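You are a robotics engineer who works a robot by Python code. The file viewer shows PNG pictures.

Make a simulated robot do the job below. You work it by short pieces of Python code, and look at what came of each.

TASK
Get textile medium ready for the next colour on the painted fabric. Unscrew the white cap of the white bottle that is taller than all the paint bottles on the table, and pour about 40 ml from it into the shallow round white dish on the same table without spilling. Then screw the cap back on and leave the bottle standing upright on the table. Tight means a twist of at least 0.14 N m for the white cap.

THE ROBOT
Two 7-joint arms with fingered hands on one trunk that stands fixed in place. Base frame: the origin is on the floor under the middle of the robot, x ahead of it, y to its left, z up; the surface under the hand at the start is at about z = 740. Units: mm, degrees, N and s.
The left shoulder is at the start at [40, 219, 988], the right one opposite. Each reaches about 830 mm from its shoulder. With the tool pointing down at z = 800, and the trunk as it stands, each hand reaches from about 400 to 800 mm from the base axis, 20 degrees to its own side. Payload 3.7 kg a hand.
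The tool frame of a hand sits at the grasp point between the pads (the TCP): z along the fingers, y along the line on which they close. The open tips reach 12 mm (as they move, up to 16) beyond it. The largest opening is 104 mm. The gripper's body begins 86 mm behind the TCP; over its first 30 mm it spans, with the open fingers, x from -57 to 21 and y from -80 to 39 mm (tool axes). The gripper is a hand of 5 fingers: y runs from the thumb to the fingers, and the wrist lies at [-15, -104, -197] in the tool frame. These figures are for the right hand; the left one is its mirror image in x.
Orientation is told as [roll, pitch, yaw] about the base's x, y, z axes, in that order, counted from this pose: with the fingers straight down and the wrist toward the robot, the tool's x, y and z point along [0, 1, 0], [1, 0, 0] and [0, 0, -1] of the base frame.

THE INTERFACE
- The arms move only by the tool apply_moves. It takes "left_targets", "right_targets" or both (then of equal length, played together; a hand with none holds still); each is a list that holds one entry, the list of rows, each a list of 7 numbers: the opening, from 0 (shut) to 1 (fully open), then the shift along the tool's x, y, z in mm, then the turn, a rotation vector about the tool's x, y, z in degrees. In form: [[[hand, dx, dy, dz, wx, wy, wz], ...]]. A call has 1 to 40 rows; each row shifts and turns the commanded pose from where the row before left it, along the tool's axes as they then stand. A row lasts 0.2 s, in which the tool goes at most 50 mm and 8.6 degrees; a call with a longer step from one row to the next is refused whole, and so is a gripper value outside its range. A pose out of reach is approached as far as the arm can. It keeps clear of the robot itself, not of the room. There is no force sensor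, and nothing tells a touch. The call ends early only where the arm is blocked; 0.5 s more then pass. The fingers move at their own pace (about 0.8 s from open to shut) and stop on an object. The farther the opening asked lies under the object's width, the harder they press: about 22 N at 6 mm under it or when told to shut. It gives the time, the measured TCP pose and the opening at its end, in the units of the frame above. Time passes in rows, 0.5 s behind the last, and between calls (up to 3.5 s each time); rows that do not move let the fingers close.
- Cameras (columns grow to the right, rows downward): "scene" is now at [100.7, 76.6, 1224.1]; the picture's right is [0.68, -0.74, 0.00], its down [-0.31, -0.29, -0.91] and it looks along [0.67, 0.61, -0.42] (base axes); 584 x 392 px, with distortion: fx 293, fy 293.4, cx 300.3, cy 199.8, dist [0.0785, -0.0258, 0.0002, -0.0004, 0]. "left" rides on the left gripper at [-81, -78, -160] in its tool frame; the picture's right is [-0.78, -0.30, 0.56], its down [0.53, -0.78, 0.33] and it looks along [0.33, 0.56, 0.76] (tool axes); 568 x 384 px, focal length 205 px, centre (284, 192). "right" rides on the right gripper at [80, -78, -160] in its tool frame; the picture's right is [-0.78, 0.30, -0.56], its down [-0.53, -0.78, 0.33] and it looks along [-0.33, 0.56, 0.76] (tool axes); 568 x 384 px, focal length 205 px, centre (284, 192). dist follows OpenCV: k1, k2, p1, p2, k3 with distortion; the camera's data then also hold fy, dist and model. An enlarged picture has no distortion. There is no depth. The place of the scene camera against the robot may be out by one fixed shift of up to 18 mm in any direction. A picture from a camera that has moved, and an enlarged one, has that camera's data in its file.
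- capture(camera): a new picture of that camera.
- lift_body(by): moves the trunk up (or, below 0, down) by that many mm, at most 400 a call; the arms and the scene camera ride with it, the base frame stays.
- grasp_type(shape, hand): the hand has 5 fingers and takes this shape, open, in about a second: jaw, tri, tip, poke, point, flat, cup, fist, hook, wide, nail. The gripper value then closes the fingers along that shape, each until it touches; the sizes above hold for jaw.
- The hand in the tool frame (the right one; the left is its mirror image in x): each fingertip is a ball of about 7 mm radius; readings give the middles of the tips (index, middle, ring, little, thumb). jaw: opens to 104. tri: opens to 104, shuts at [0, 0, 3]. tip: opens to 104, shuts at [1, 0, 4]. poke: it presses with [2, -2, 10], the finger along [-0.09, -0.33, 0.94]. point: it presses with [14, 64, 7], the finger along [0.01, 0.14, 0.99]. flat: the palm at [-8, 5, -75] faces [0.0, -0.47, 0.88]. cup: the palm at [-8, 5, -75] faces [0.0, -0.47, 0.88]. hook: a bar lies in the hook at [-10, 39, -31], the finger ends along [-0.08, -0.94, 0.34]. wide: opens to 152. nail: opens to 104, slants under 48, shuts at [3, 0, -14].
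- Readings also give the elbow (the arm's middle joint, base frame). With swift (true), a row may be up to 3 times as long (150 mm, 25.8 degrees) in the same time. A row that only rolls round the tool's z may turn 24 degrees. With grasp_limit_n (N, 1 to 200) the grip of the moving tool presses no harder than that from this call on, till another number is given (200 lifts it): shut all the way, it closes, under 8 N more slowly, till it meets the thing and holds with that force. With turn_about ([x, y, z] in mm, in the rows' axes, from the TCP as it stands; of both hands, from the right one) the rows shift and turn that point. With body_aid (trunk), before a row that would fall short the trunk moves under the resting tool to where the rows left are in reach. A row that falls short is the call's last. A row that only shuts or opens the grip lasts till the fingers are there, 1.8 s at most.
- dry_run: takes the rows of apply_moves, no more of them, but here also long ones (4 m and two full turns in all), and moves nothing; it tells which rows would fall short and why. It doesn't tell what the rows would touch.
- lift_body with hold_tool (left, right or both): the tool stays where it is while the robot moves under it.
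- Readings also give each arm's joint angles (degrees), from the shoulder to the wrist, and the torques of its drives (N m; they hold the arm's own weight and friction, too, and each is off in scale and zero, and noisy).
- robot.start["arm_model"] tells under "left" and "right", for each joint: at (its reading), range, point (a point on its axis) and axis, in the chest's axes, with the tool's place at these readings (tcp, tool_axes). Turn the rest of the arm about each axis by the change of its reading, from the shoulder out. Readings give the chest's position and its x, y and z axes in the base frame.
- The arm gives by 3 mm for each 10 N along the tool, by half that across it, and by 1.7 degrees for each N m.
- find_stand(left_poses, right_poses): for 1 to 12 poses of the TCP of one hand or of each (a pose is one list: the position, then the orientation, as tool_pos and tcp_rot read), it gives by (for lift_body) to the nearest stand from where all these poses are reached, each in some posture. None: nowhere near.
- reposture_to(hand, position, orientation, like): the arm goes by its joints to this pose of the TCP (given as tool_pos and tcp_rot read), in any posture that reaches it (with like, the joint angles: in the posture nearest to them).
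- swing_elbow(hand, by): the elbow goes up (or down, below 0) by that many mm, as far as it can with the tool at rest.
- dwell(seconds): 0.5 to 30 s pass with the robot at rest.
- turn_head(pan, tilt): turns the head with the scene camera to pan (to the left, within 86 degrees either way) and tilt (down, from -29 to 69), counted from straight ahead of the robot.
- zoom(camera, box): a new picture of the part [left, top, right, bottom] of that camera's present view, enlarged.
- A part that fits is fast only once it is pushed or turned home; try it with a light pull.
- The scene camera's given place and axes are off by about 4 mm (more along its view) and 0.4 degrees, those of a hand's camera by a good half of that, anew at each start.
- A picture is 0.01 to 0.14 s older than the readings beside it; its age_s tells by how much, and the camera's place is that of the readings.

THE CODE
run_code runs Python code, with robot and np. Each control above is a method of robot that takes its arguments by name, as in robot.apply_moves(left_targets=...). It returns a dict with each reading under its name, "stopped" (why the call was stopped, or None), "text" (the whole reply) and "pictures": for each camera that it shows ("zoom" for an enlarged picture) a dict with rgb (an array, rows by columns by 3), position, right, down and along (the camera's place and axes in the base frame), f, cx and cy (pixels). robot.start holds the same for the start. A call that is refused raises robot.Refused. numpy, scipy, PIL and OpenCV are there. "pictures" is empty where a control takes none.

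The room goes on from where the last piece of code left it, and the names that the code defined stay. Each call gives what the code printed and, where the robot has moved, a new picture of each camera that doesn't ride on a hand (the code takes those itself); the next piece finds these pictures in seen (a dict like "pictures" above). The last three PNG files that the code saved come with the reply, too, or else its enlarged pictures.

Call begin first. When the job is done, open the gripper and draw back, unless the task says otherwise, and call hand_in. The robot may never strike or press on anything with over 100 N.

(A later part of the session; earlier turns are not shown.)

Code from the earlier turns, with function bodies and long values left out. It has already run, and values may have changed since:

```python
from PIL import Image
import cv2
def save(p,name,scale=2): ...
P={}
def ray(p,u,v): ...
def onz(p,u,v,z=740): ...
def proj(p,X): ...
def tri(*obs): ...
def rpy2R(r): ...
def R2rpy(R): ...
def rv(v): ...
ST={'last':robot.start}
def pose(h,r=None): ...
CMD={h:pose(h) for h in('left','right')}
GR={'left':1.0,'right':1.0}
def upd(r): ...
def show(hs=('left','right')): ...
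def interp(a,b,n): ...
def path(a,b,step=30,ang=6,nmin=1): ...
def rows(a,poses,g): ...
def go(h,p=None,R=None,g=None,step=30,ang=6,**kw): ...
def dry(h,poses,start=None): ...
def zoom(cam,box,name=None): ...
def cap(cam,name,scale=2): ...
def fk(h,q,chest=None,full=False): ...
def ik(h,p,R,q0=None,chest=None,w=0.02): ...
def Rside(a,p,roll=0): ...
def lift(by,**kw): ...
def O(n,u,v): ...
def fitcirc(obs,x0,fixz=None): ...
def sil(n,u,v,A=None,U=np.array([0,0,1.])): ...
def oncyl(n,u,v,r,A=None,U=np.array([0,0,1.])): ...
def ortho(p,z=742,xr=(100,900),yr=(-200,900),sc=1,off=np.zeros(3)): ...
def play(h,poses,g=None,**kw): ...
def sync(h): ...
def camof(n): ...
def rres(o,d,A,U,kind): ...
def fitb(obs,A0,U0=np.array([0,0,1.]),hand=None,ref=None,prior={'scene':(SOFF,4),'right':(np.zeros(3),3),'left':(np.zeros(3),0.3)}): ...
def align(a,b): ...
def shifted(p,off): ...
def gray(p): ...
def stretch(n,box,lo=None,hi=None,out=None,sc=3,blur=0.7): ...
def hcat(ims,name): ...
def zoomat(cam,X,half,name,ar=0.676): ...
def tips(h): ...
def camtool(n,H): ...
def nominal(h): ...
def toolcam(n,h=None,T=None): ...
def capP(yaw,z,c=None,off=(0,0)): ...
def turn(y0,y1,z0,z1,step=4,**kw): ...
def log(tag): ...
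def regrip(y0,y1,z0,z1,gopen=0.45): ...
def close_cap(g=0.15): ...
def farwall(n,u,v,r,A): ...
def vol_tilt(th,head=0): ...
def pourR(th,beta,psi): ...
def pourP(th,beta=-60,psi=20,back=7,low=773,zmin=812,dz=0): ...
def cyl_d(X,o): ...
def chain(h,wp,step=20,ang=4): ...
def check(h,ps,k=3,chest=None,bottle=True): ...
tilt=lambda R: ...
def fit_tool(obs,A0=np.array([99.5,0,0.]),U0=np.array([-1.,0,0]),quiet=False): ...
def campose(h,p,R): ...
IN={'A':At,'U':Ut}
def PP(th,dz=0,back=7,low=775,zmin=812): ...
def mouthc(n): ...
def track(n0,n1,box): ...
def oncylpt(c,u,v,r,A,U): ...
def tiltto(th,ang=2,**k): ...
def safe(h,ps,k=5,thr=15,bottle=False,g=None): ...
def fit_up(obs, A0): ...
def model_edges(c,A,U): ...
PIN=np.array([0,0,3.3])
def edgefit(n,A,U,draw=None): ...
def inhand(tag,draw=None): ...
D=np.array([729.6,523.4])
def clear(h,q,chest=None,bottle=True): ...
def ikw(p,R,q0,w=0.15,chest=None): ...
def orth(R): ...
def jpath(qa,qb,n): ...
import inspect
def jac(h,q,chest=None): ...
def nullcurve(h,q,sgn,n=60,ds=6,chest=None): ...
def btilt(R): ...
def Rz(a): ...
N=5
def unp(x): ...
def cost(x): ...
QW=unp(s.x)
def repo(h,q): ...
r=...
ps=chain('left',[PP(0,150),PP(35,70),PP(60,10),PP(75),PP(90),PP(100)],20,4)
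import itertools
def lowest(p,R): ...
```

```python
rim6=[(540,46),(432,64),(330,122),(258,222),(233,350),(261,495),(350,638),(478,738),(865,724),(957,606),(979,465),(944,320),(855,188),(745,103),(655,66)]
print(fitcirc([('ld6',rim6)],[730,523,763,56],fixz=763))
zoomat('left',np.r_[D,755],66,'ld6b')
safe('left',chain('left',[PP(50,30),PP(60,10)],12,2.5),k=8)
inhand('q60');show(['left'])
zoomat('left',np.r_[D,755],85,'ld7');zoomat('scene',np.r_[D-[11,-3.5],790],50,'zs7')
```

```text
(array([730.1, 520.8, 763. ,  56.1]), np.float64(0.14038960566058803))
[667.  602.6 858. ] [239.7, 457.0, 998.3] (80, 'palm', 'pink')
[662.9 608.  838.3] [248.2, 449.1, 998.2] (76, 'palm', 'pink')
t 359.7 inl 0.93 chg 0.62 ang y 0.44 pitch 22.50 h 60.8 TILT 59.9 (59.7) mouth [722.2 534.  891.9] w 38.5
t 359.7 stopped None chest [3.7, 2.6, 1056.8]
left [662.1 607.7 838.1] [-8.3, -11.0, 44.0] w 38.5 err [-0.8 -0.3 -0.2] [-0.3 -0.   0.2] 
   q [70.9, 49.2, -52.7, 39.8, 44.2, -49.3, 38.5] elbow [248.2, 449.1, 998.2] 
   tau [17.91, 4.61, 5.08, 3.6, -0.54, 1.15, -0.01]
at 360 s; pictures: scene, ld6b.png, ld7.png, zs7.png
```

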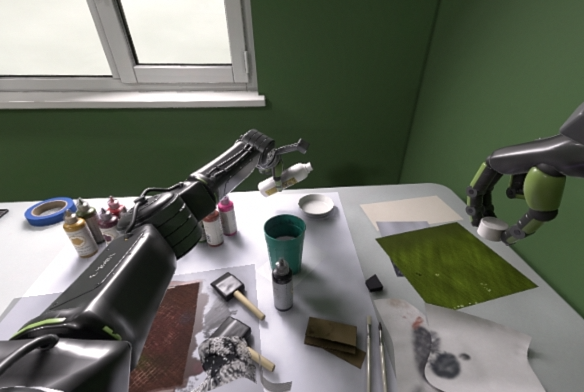

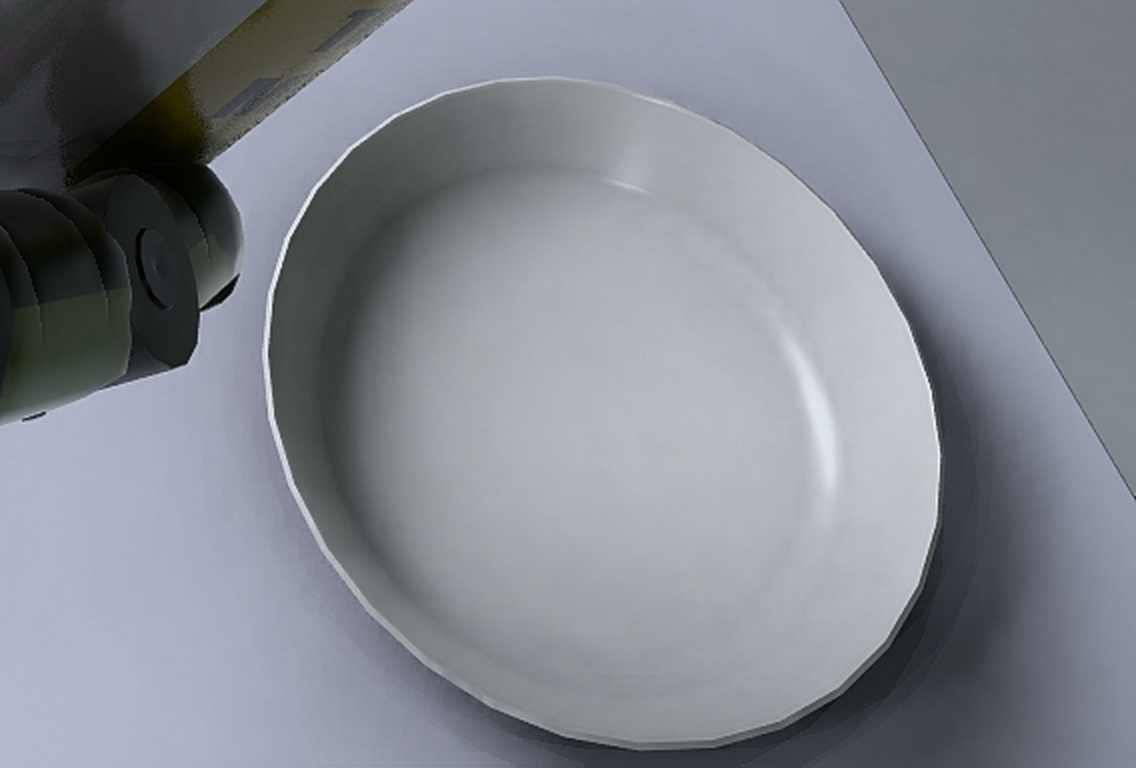

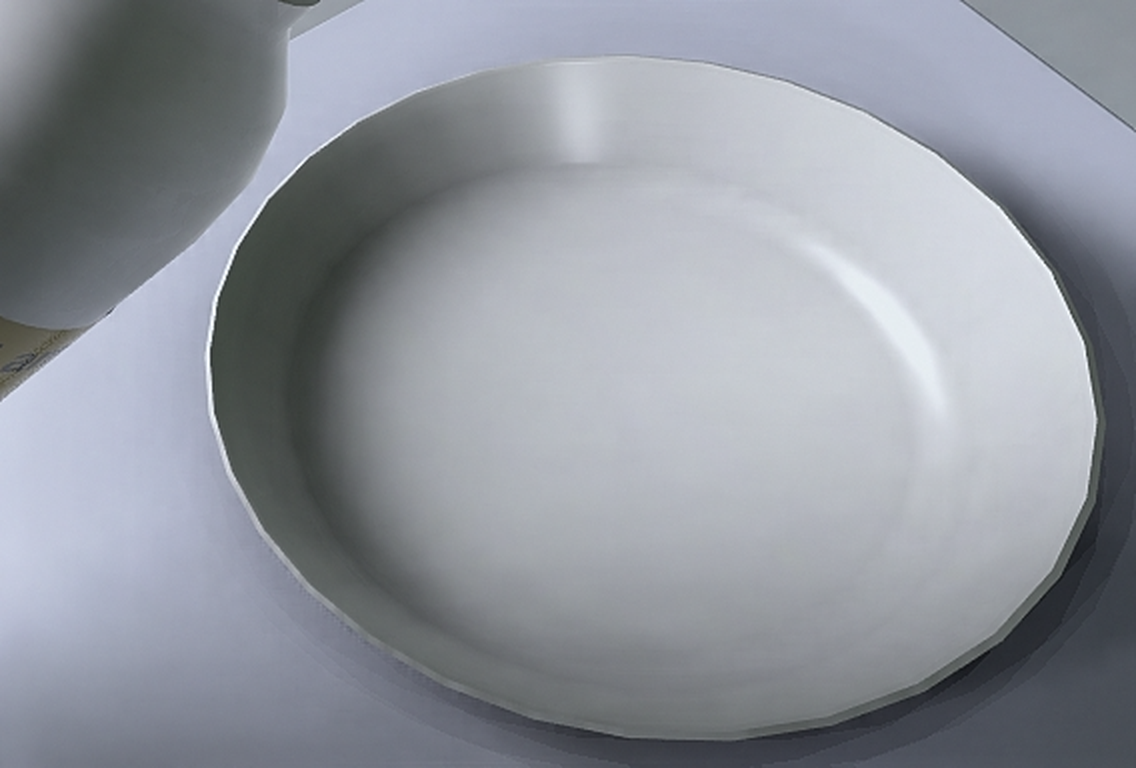

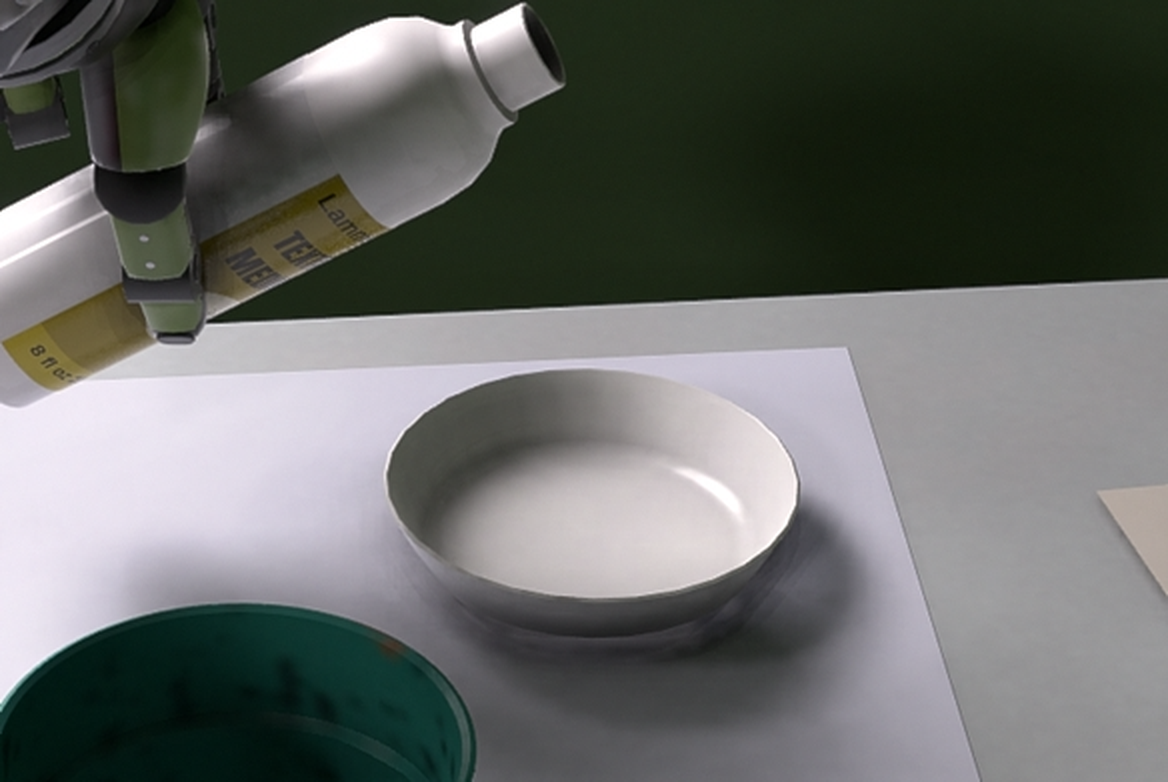

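```python
rim7=[(630,55),(480,72),(360,122),(268,200),(217,298),(206,355),(229,470),(303,585),(460,692),(628,738),(735,740),(922,691),(1060,574),(1102,420),(1054,272),(940,155),(790,81)]
print(fitcirc([('ld7',rim7)],[730,523,763,56],fixz=763));print(fitcirc([('ld6',rim6),('ld7',rim7)],[730,523,763,56]))
D=np.array([730.0,522.0])
def look(tag):
    a=zoomat('scene',np.r_[D-[11,-3.5],790],42,'zs'+tag);b=zoomat('left',np.r_[D,765],120,'ld'+tag)
    return a['rgb'].astype(np.uint8),b['rgb'].astype(np.uint8)
def grid(rows_,name):
    W=max(sum(i.shape[1]+4 for i in r) for r in rows_);out=[]
    for r in rows_:
        H=max(i.shape[0] for i in r);x=np.hstack([np.pad(i,((0,H-i.shape[0]+4),(0,4),(0,0))) for i in r]);out.append(np.pad(x,((0,0),(0,W-x.shape[1]),(0,0))))
    Image.fromarray(np.vstack(out)).save(name)
G=[]
for th in(65,68,70):
    tiltto(th,ang=1);inhand('q%d'%th);G.append(look('t%d'%th))
grid(G,'g.png')
```

```text
(array([731.9, 520.9, 763. ,  56.4]), np.float64(0.15384689159926826))
(array([728.8, 520.6, 768.1,  55.1]), np.float64(0.6070840374268536))
t 361.8 inl 0.87 chg 0.97 ang y -0.20 pitch 23.23 h 61.0 TILT 64.4 (64.4) mouth [720.9 531.9 871.2] w 38.6
t 363.1 inl 0.83 chg 1.06 ang y -0.60 pitch 24.21 h 60.8 TILT 67.1 (66.9) mouth [721.1 530.3 863.4] w 36.3
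t 365.5 inl 0.87 chg 0.52 ang y -1.09 pitch 24.38 h 61.1 TILT 69.9 (70.0) mouth [721.3 530.5 857.3] w 35.6
at 366 s; pictures: scene, zst70.png, ldt70.png, g.png
```

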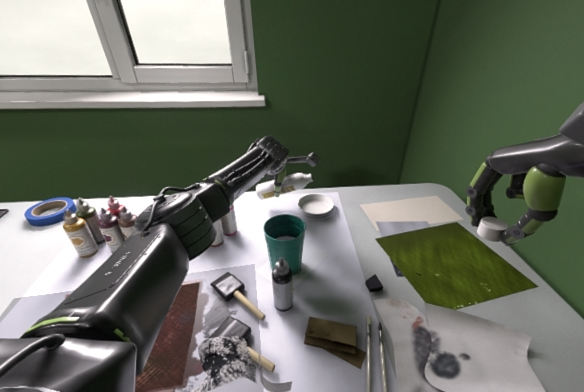

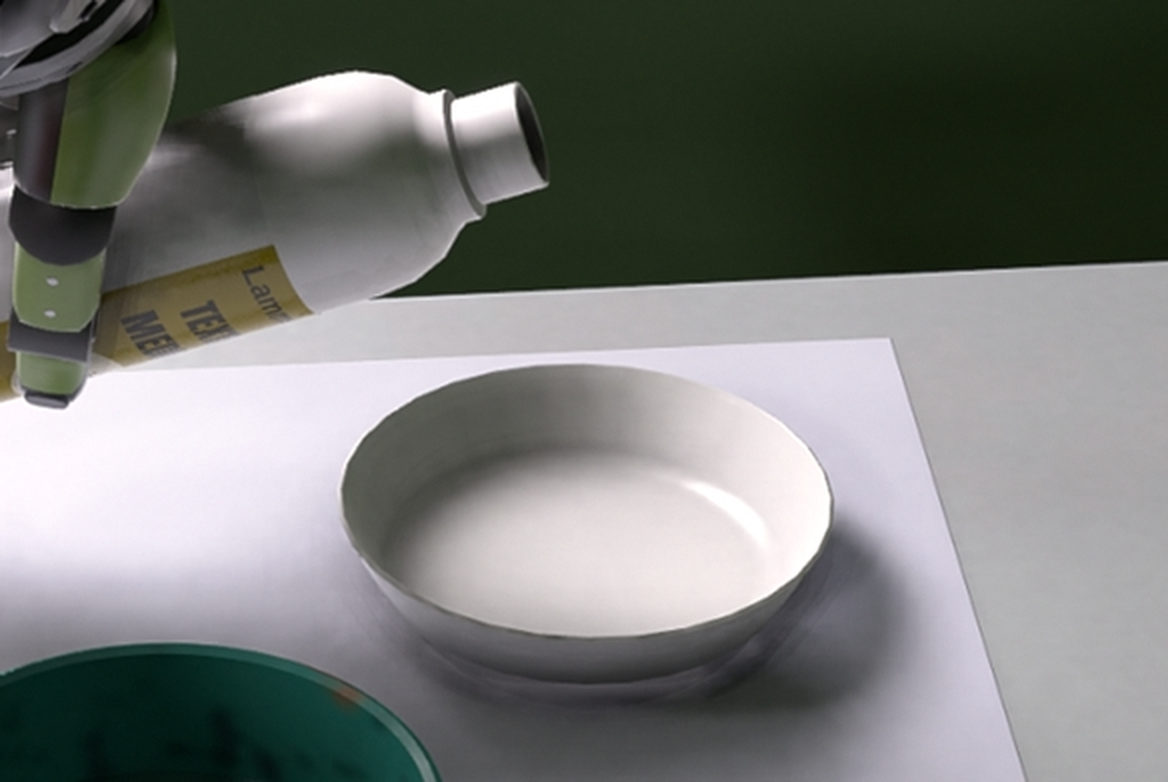

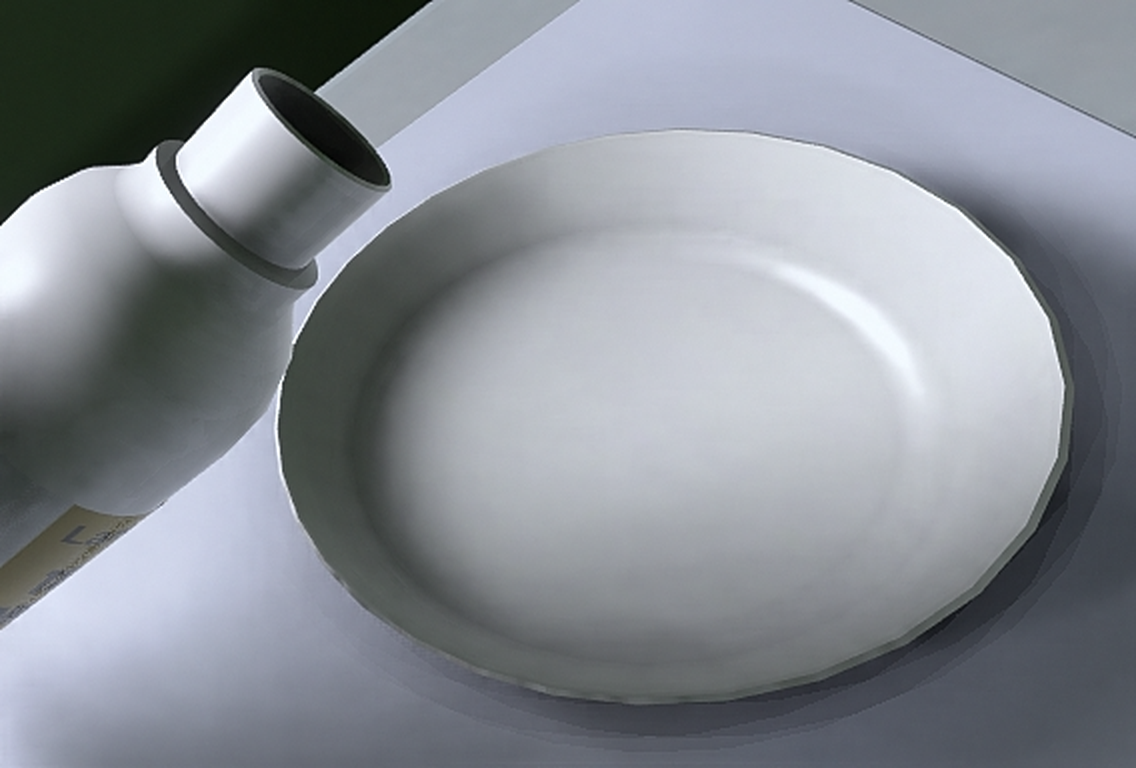

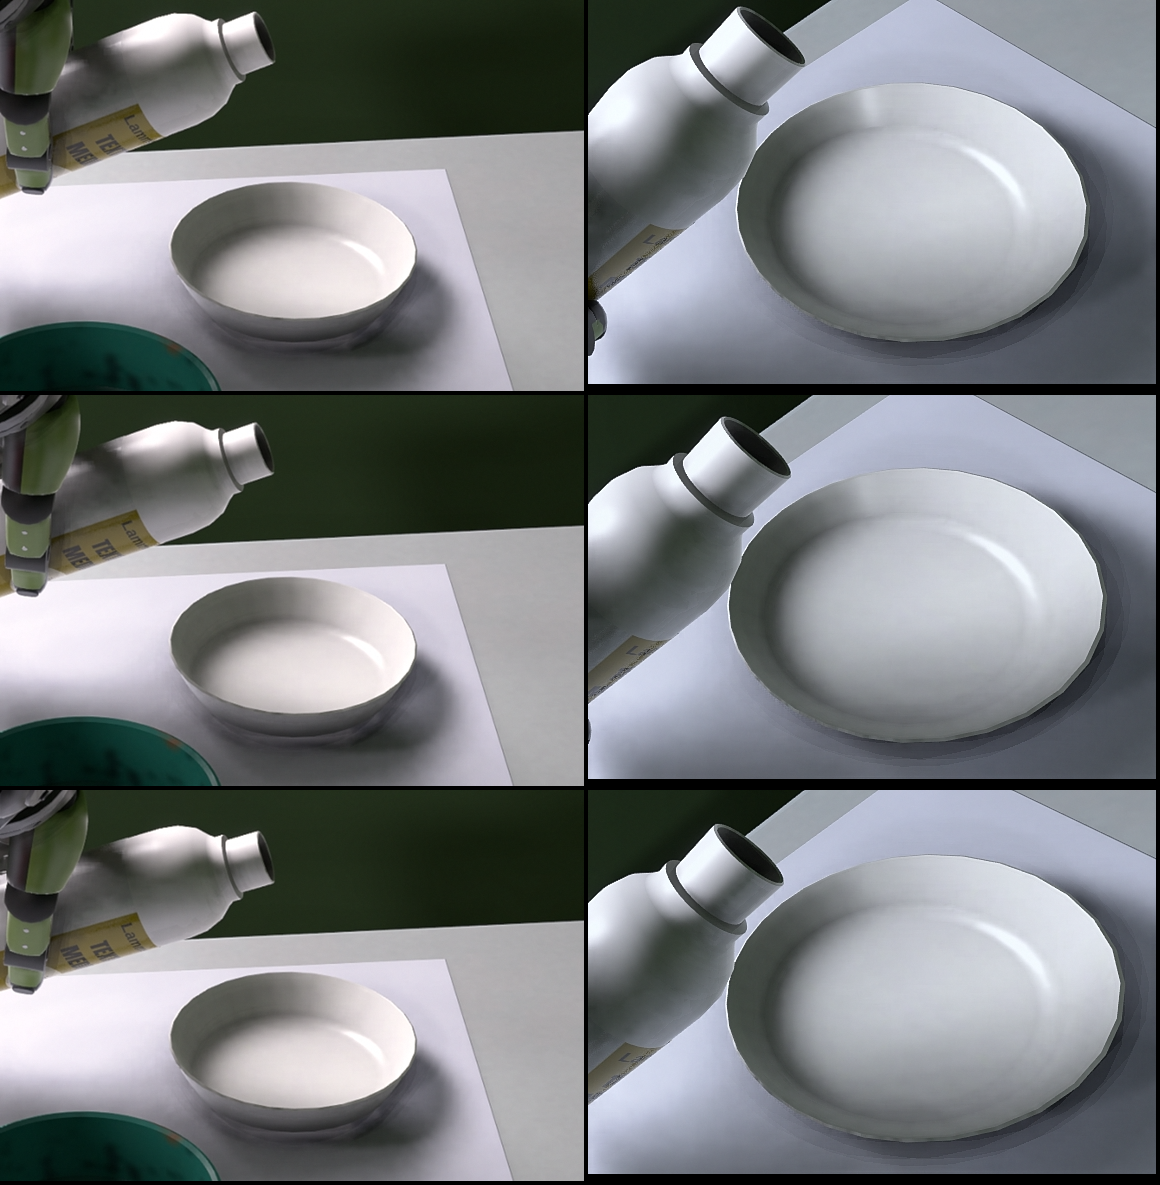

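```python
print(PIN,GR)
T=np.array(ST['last']['left_fingertips']);print(T)
np.set_printoptions(precision=2)
def tipinfo(T,A,U):
    e2=np.cross(U,[0,1.,0]);e2/=np.linalg.norm(e2);e1=np.cross(e2,U)
    for t in T[[0,1,4]]:
        d=t-A;print('   h %.1f y %.1f out %.1f r %.1f'%(d@U,d@e1,d@e2,np.hypot(d@e1,d@e2)))
    return e2
print(IN);print(tipinfo(T,IN['A'],IN['U']))
for n in['rp1','q35','q60','q65','q68','q70']:
    A,U,inl=edgefit('lp'+n,IN['A'],IN['U']);G_=A+61*U;print(n,G_,U,inl)
grid([[P['lpq60']['rgb'].astype(np.uint8),P['lpq70']['rgb'].astype(np.uint8)]],'g.png')
zoomat('scene',CMD['left'][0]-[11,-3.5,0],28,'zsg');zoom('left',[225,150,345,300],'lg')
show(['left'])
```

```text
[0.  0.  3.3] {'left': 0.3, 'right': 0.15}
[[ -9.8  27.4   3.7]
 [  7.9  27.4   3.5]
 [ 24.8  -3.6 -66.5]
 [ 37.3  -6.  -69.6]
 [ -0.5 -29.2   3.8]]
{'A': array([55.85,  1.94, 27.95]), 'U': array([-0.91, -0.02, -0.41])}
   h 69.3 y 26.8 out -5.0 r 27.2
   h 53.3 y 26.5 out 2.5 r 26.6
   h 61.9 y -30.0 out -1.3 r 30.0
[ 0.41  0.   -0.91]
rp1 [0.73 2.18 1.83] [-0.93 -0.01 -0.38] 0.7746478873239436
q35 [0.48 2.04 2.17] [-0.92 -0.   -0.39] 0.8873239436619719
q60 [0.14 1.82 2.54] [-0.92  0.01 -0.39] 0.8732394366197183
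q65 [0.46 1.73 2.27] [-0.92 -0.   -0.4 ] 0.8873239436619719
q68 [0.09 1.59 2.68] [-0.91 -0.01 -0.41] 0.8732394366197183
q70 [0.31 0.8  2.79] [-0.91 -0.02 -0.41] 0.8873239436619719
t 365.5 stopped None chest [3.7, 2.5, 1056.8]
left [659.2 612.8 822.2] [3.7, -11.9, 41.9] w 35.6 err [-0.68  0.8   1.32] [-0.07  0.23 -0.22] 
   q [72.4, 45.5, -57.4, 36.5, 35.4, -51.8, 39.0] elbow [265.8, 436.9, 994.7] 
   tau [18.79, 3.03, 4.78, 3.25, -0.69, 0.94, 0.02]
at 366 s; pictures: g.png, zsg.png, lg.png
```

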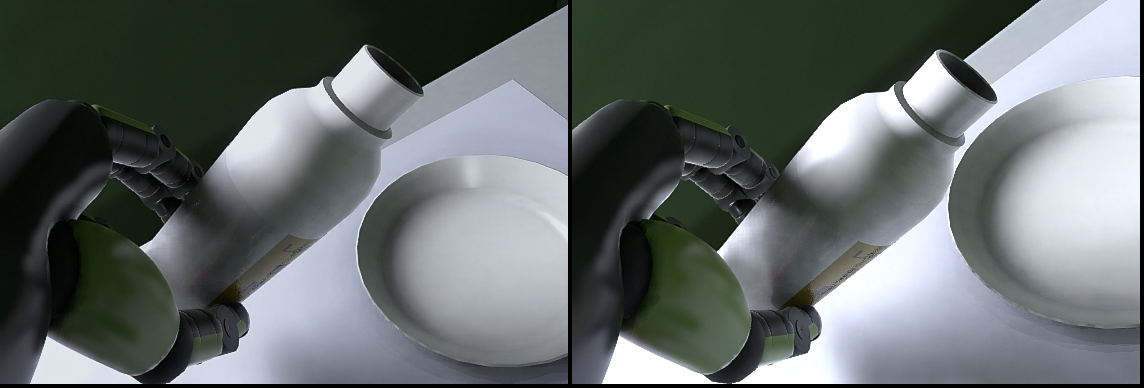

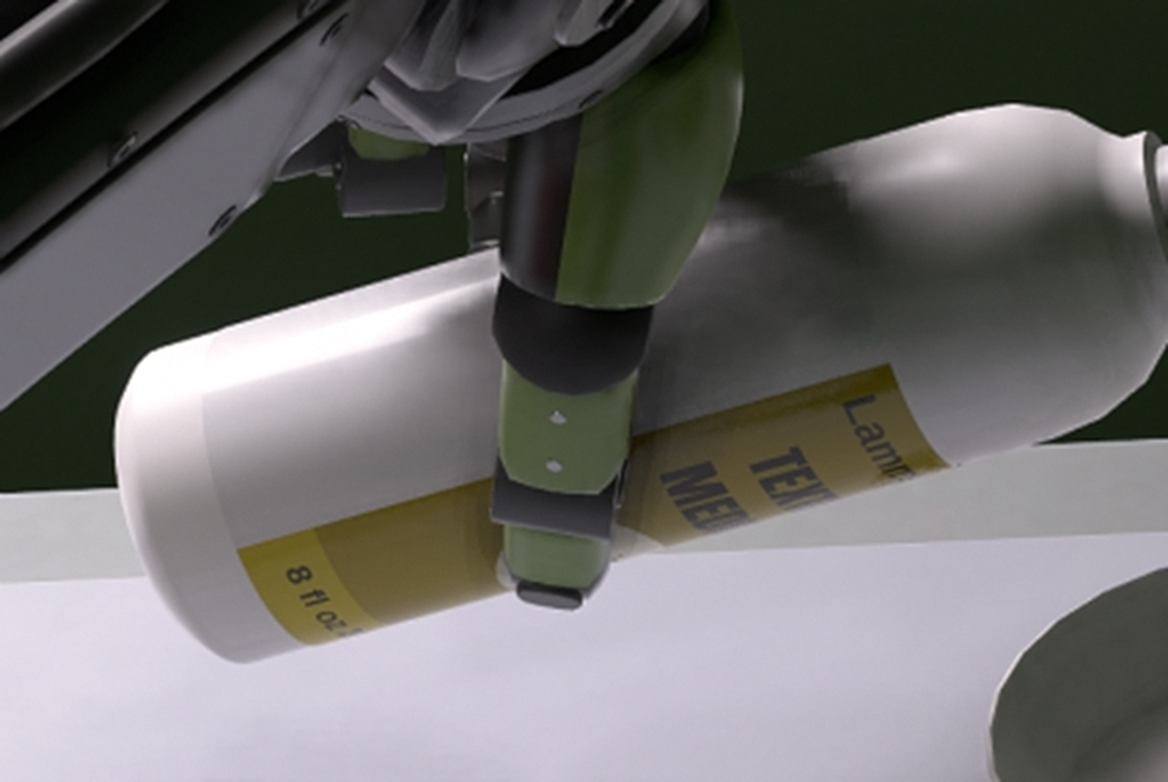

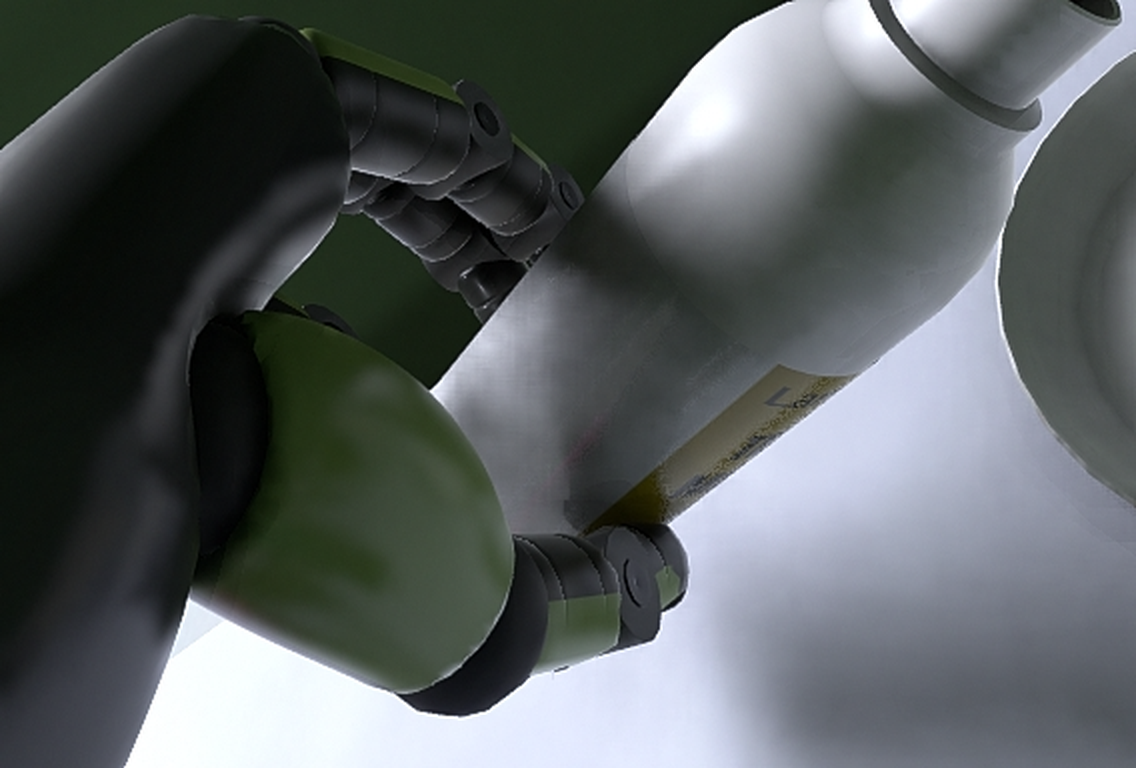

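```python
np.set_printoptions(precision=1)
def dishdiff(a,b):
    A_=cv2.GaussianBlur(P[a]['rgb'].astype(np.float32),(0,0),1.2);B_=cv2.GaussianBlur(P[b]['rgb'].astype(np.float32),(0,0),1.2)
    m=np.zeros(A_.shape[:2],np.uint8);cv2.ellipse(m,(293,268),(100,42),0,0,360,1,-1);m=m>0
    d=A_/A_[m].mean(0)-B_/B_[m].mean(0);return float(np.abs(d[m]).max(1).max()),float(np.abs(d[m]).mean())
print(dishdiff('zst68','zst70'),dishdiff('zst65','zst68'))
LAST='t70'
def step(th,wait=0):
    global LAST
    tiltto(th,ang=0.5)
    if wait: upd(robot.dwell(seconds=wait))
    tag='t%.1f_%d'%(th,ST['last']['time']);inhand(tag);g=look(tag);dd=dishdiff('zs'+LAST,'zs'+tag);LAST=tag
    print('   ',tag,'diff',dd,np.array(ST['last']['left_fingertips'])[[0,1,4],1]);return g,dd
G=[]
for th in(71.5,73):
    g,dd=step(th,0.5);G.append(g)
    if dd[0]>0.15:break
grid(G,'g.png')
```

```text
(0.02310103178024292, 0.004600971937179565) (0.03485316038131714, 0.005756116472184658)
t 367.5 inl 0.85 chg 0.13 ang y -1.09 pitch 24.25 h 61.1 TILT 71.6 (71.5) mouth [725.  530.6 853.1] w 35.6
    t71.5_367 diff (0.04387938976287842, 0.007351402193307877) [ 27.4  27.4 -29.2]
t 368.9 inl 0.82 chg 0.32 ang y -1.23 pitch 24.53 h 61.0 TILT 72.8 (72.4) mouth [722.8 531.3 850. ] w 35.6
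    t73.0_368 diff (0.028398215770721436, 0.004530251957476139) [ 27.4  27.4 -29.2]
at 369 s; pictures: scene, zst73.0_368.png, ldt73.0_368.png, g.png
```

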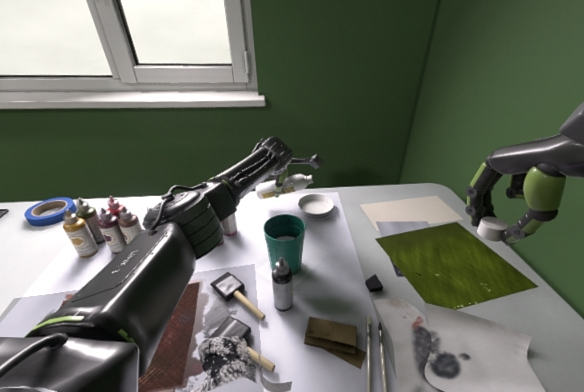

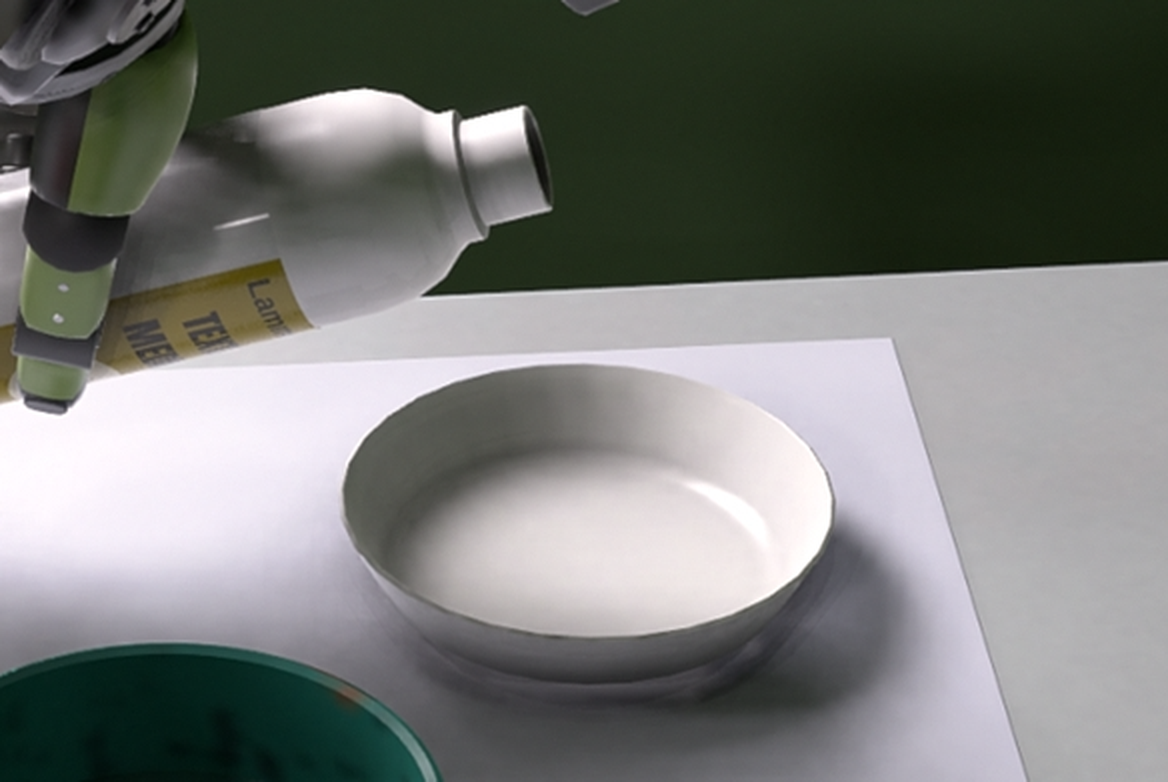

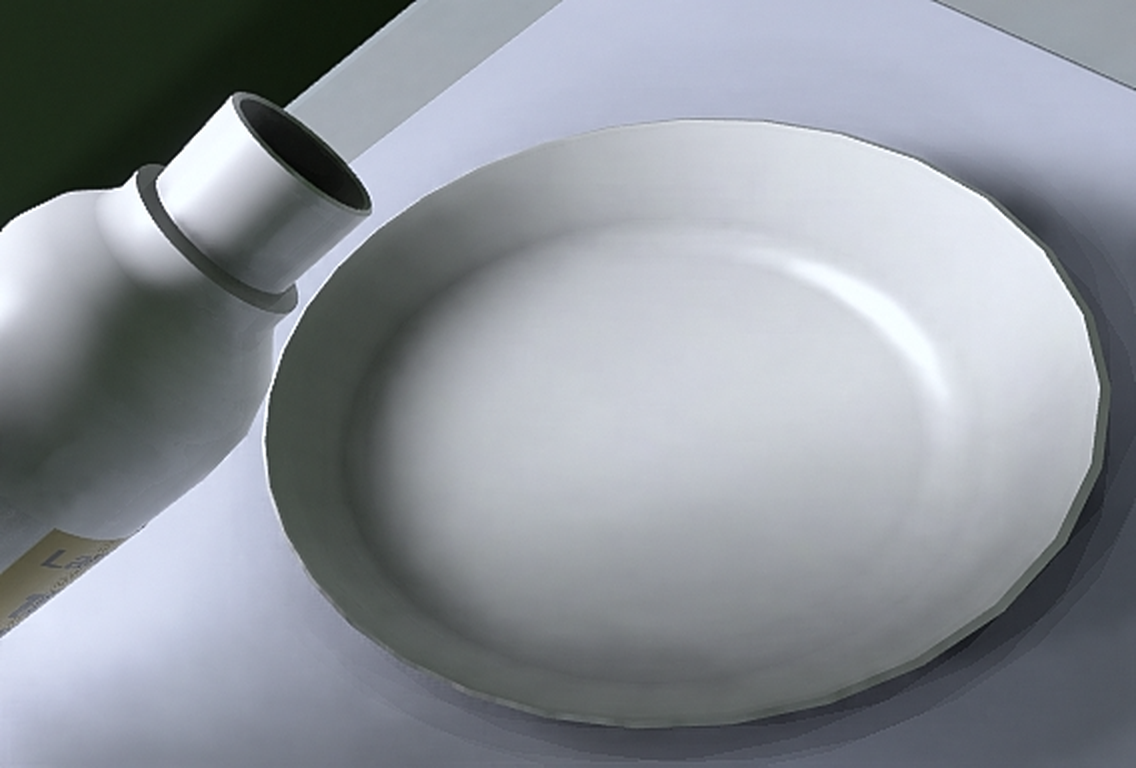

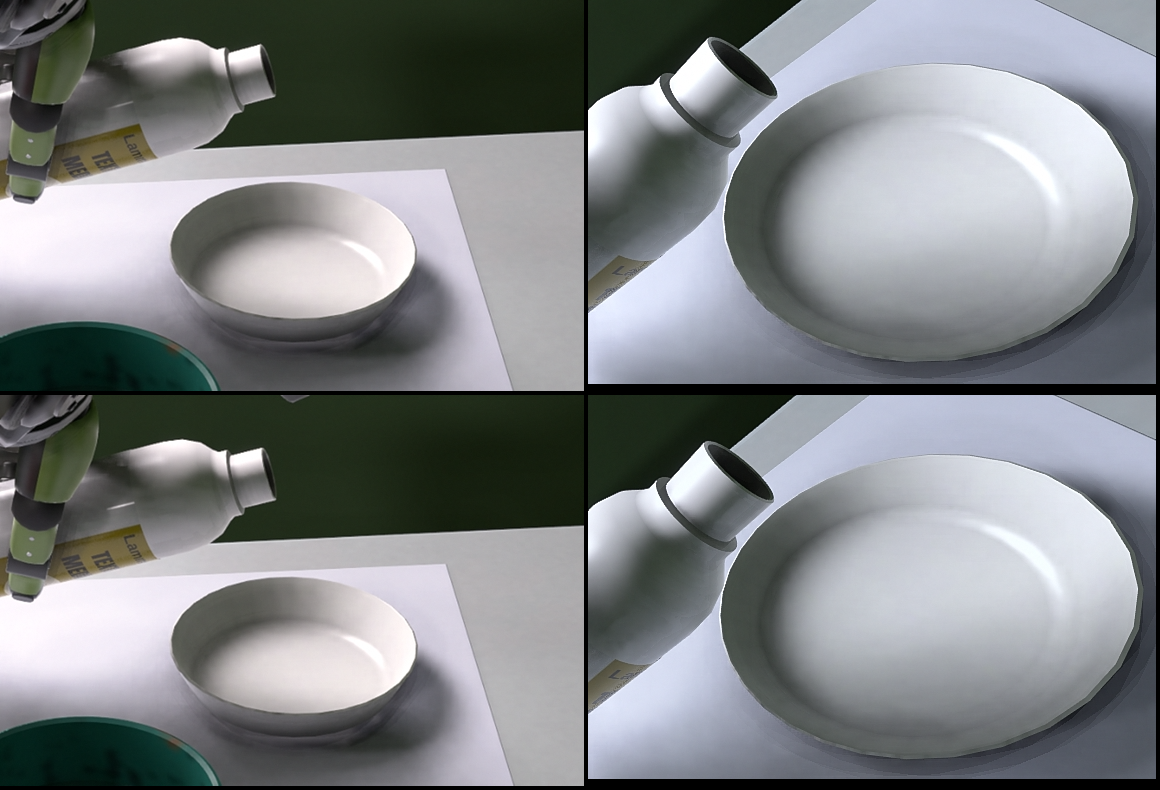

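```python
G=[]
for th in(74,75,76):
    g,dd=step(th,0.5);G.append(g)
    if dd[0]>0.07:break
grid(G,'g.png')
```

```text
t 370.2 inl 0.85 chg 0.40 ang y -1.04 pitch 24.18 h 61.1 TILT 74.3 (74.0) mouth [724.5 531.2 846.6] w 35.6
    t74.0_370 diff (0.02128380537033081, 0.0038299444131553173) [ 27.4  27.4 -29.2]
t 371.4 inl 0.85 chg 0.12 ang y -1.07 pitch 24.06 h 61.1 TILT 75.1 (75.2) mouth [723.7 529.4 842.2] w 35.6
    t75.0_371 diff (0.017397522926330566, 0.0030149214435368776) [ 27.4  27.4 -29.2]
t 372.5 inl 0.85 chg 0.12 ang y -1.01 pitch 23.97 h 61.1 TILT 76.1 (75.7) mouth [724.  529.5 840.6] w 35.6
    t76.0_372 diff (0.0173303484916687, 0.0026424750685691833) [ 27.4  27.4 -29.2]
at 372 s; pictures: scene, zst76.0_372.png, ldt76.0_372.png, g.png
```

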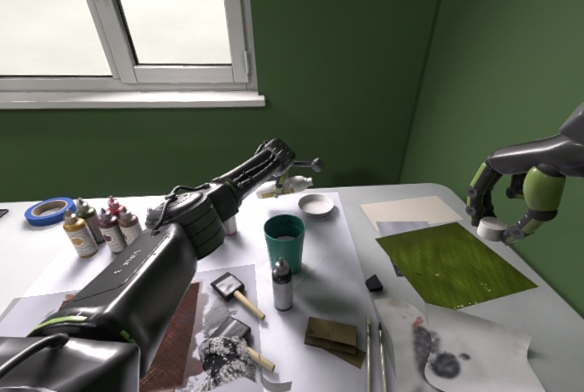

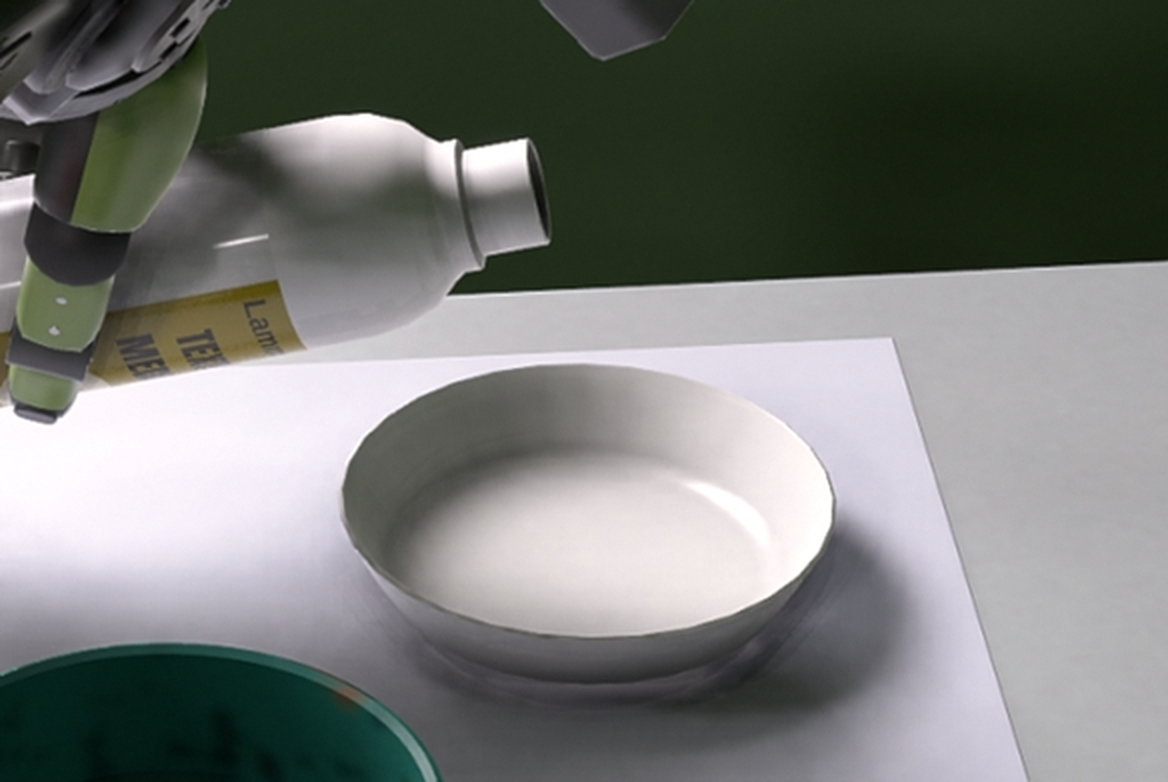

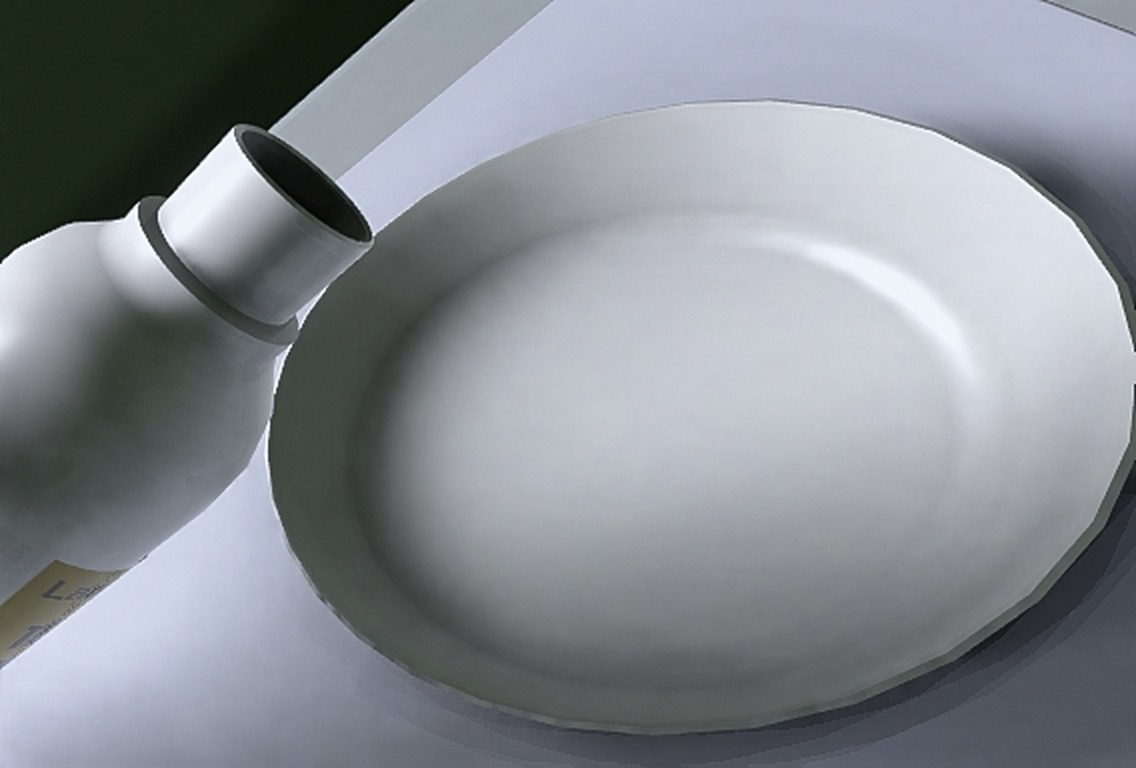

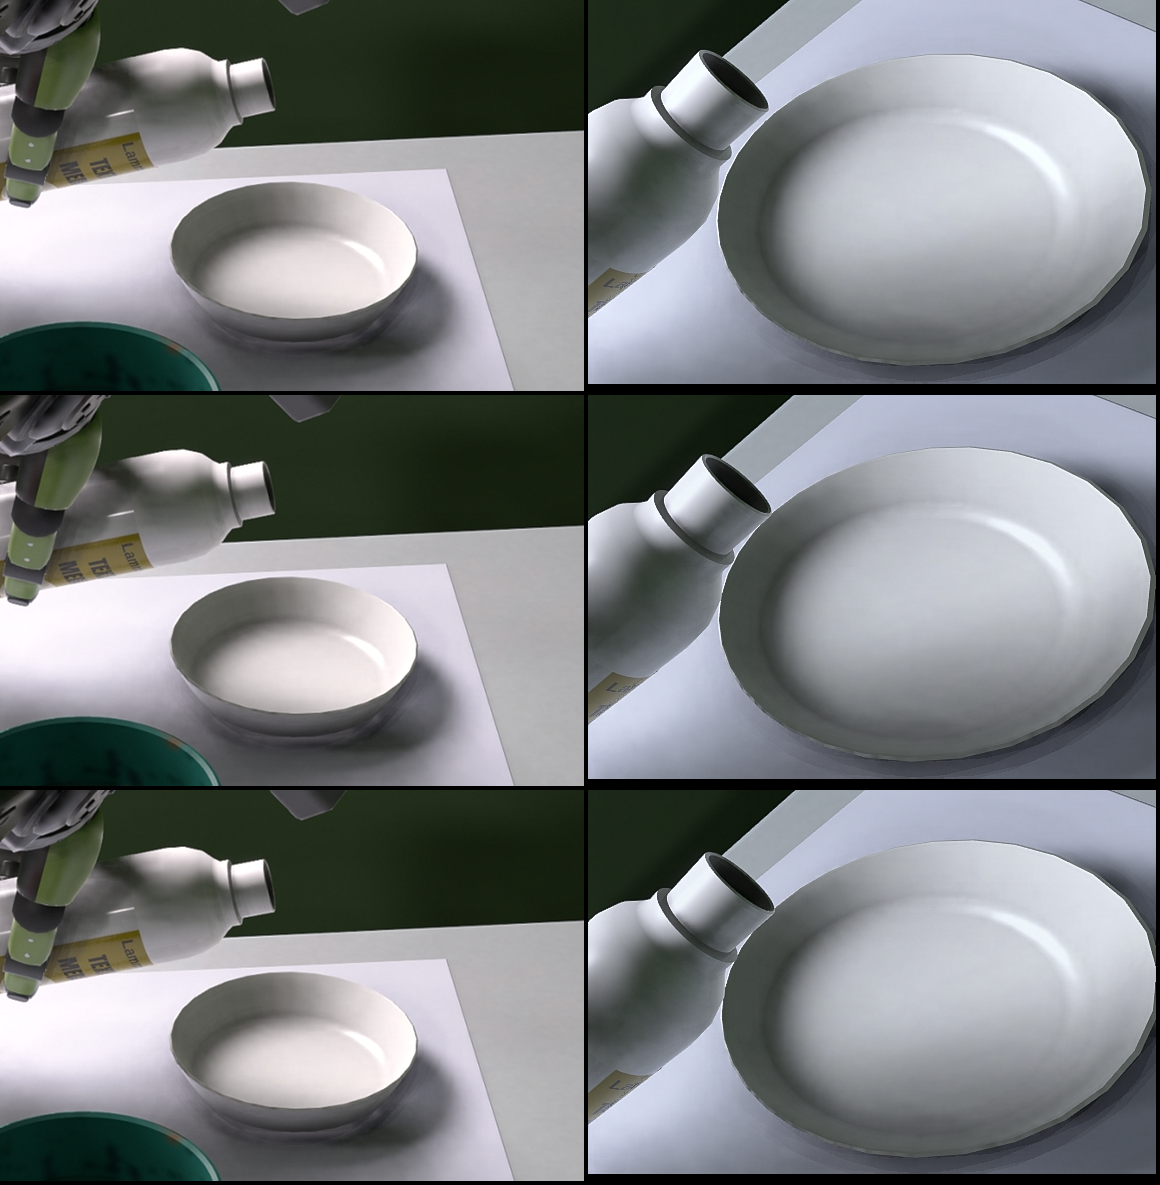

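```python
def look(tag):
    a=zoomat('scene',np.r_[D-[11,-3.5],790],42,'zs'+tag);b=zoomat('left',np.r_[D,765],138,'ld'+tag)
    return a['rgb'].astype(np.uint8),b['rgb'].astype(np.uint8)
G=[]
for th in(77,78,79):
    g,dd=step(th,0.5);G.append(g)
    if dd[0]>0.06:break
grid(G,'g.png')
```

```text
t 373.8 inl 0.85 chg 0.25 ang y -0.95 pitch 23.72 h 61.2 TILT 77.2 (77.2) mouth [725.2 530.5 837.6] w 35.6
    t77.0_373 diff (0.03341376781463623, 0.006068515125662088) [ 27.4  27.4 -29.2]
t 375.1 inl 0.85 chg 0.11 ang y -0.87 pitch 23.65 h 61.1 TILT 78.1 (78.0) mouth [724.9 529.4 835.5] w 35.6
    t78.0_375 diff (0.015073239803314209, 0.0024799383245408535) [ 27.4  27.4 -29.2]
t 376.4 inl 0.79 chg 0.09 ang y -0.92 pitch 23.57 h 61.1 TILT 79.1 (79.1) mouth [724.5 530.4 831.2] w 35.6
    t79.0_376 diff (0.03334224224090576, 0.005317872855812311) [ 27.4  27.4 -29.2]
at 377 s; pictures: scene, zst79.0_376.png, ldt79.0_376.png, g.png
```

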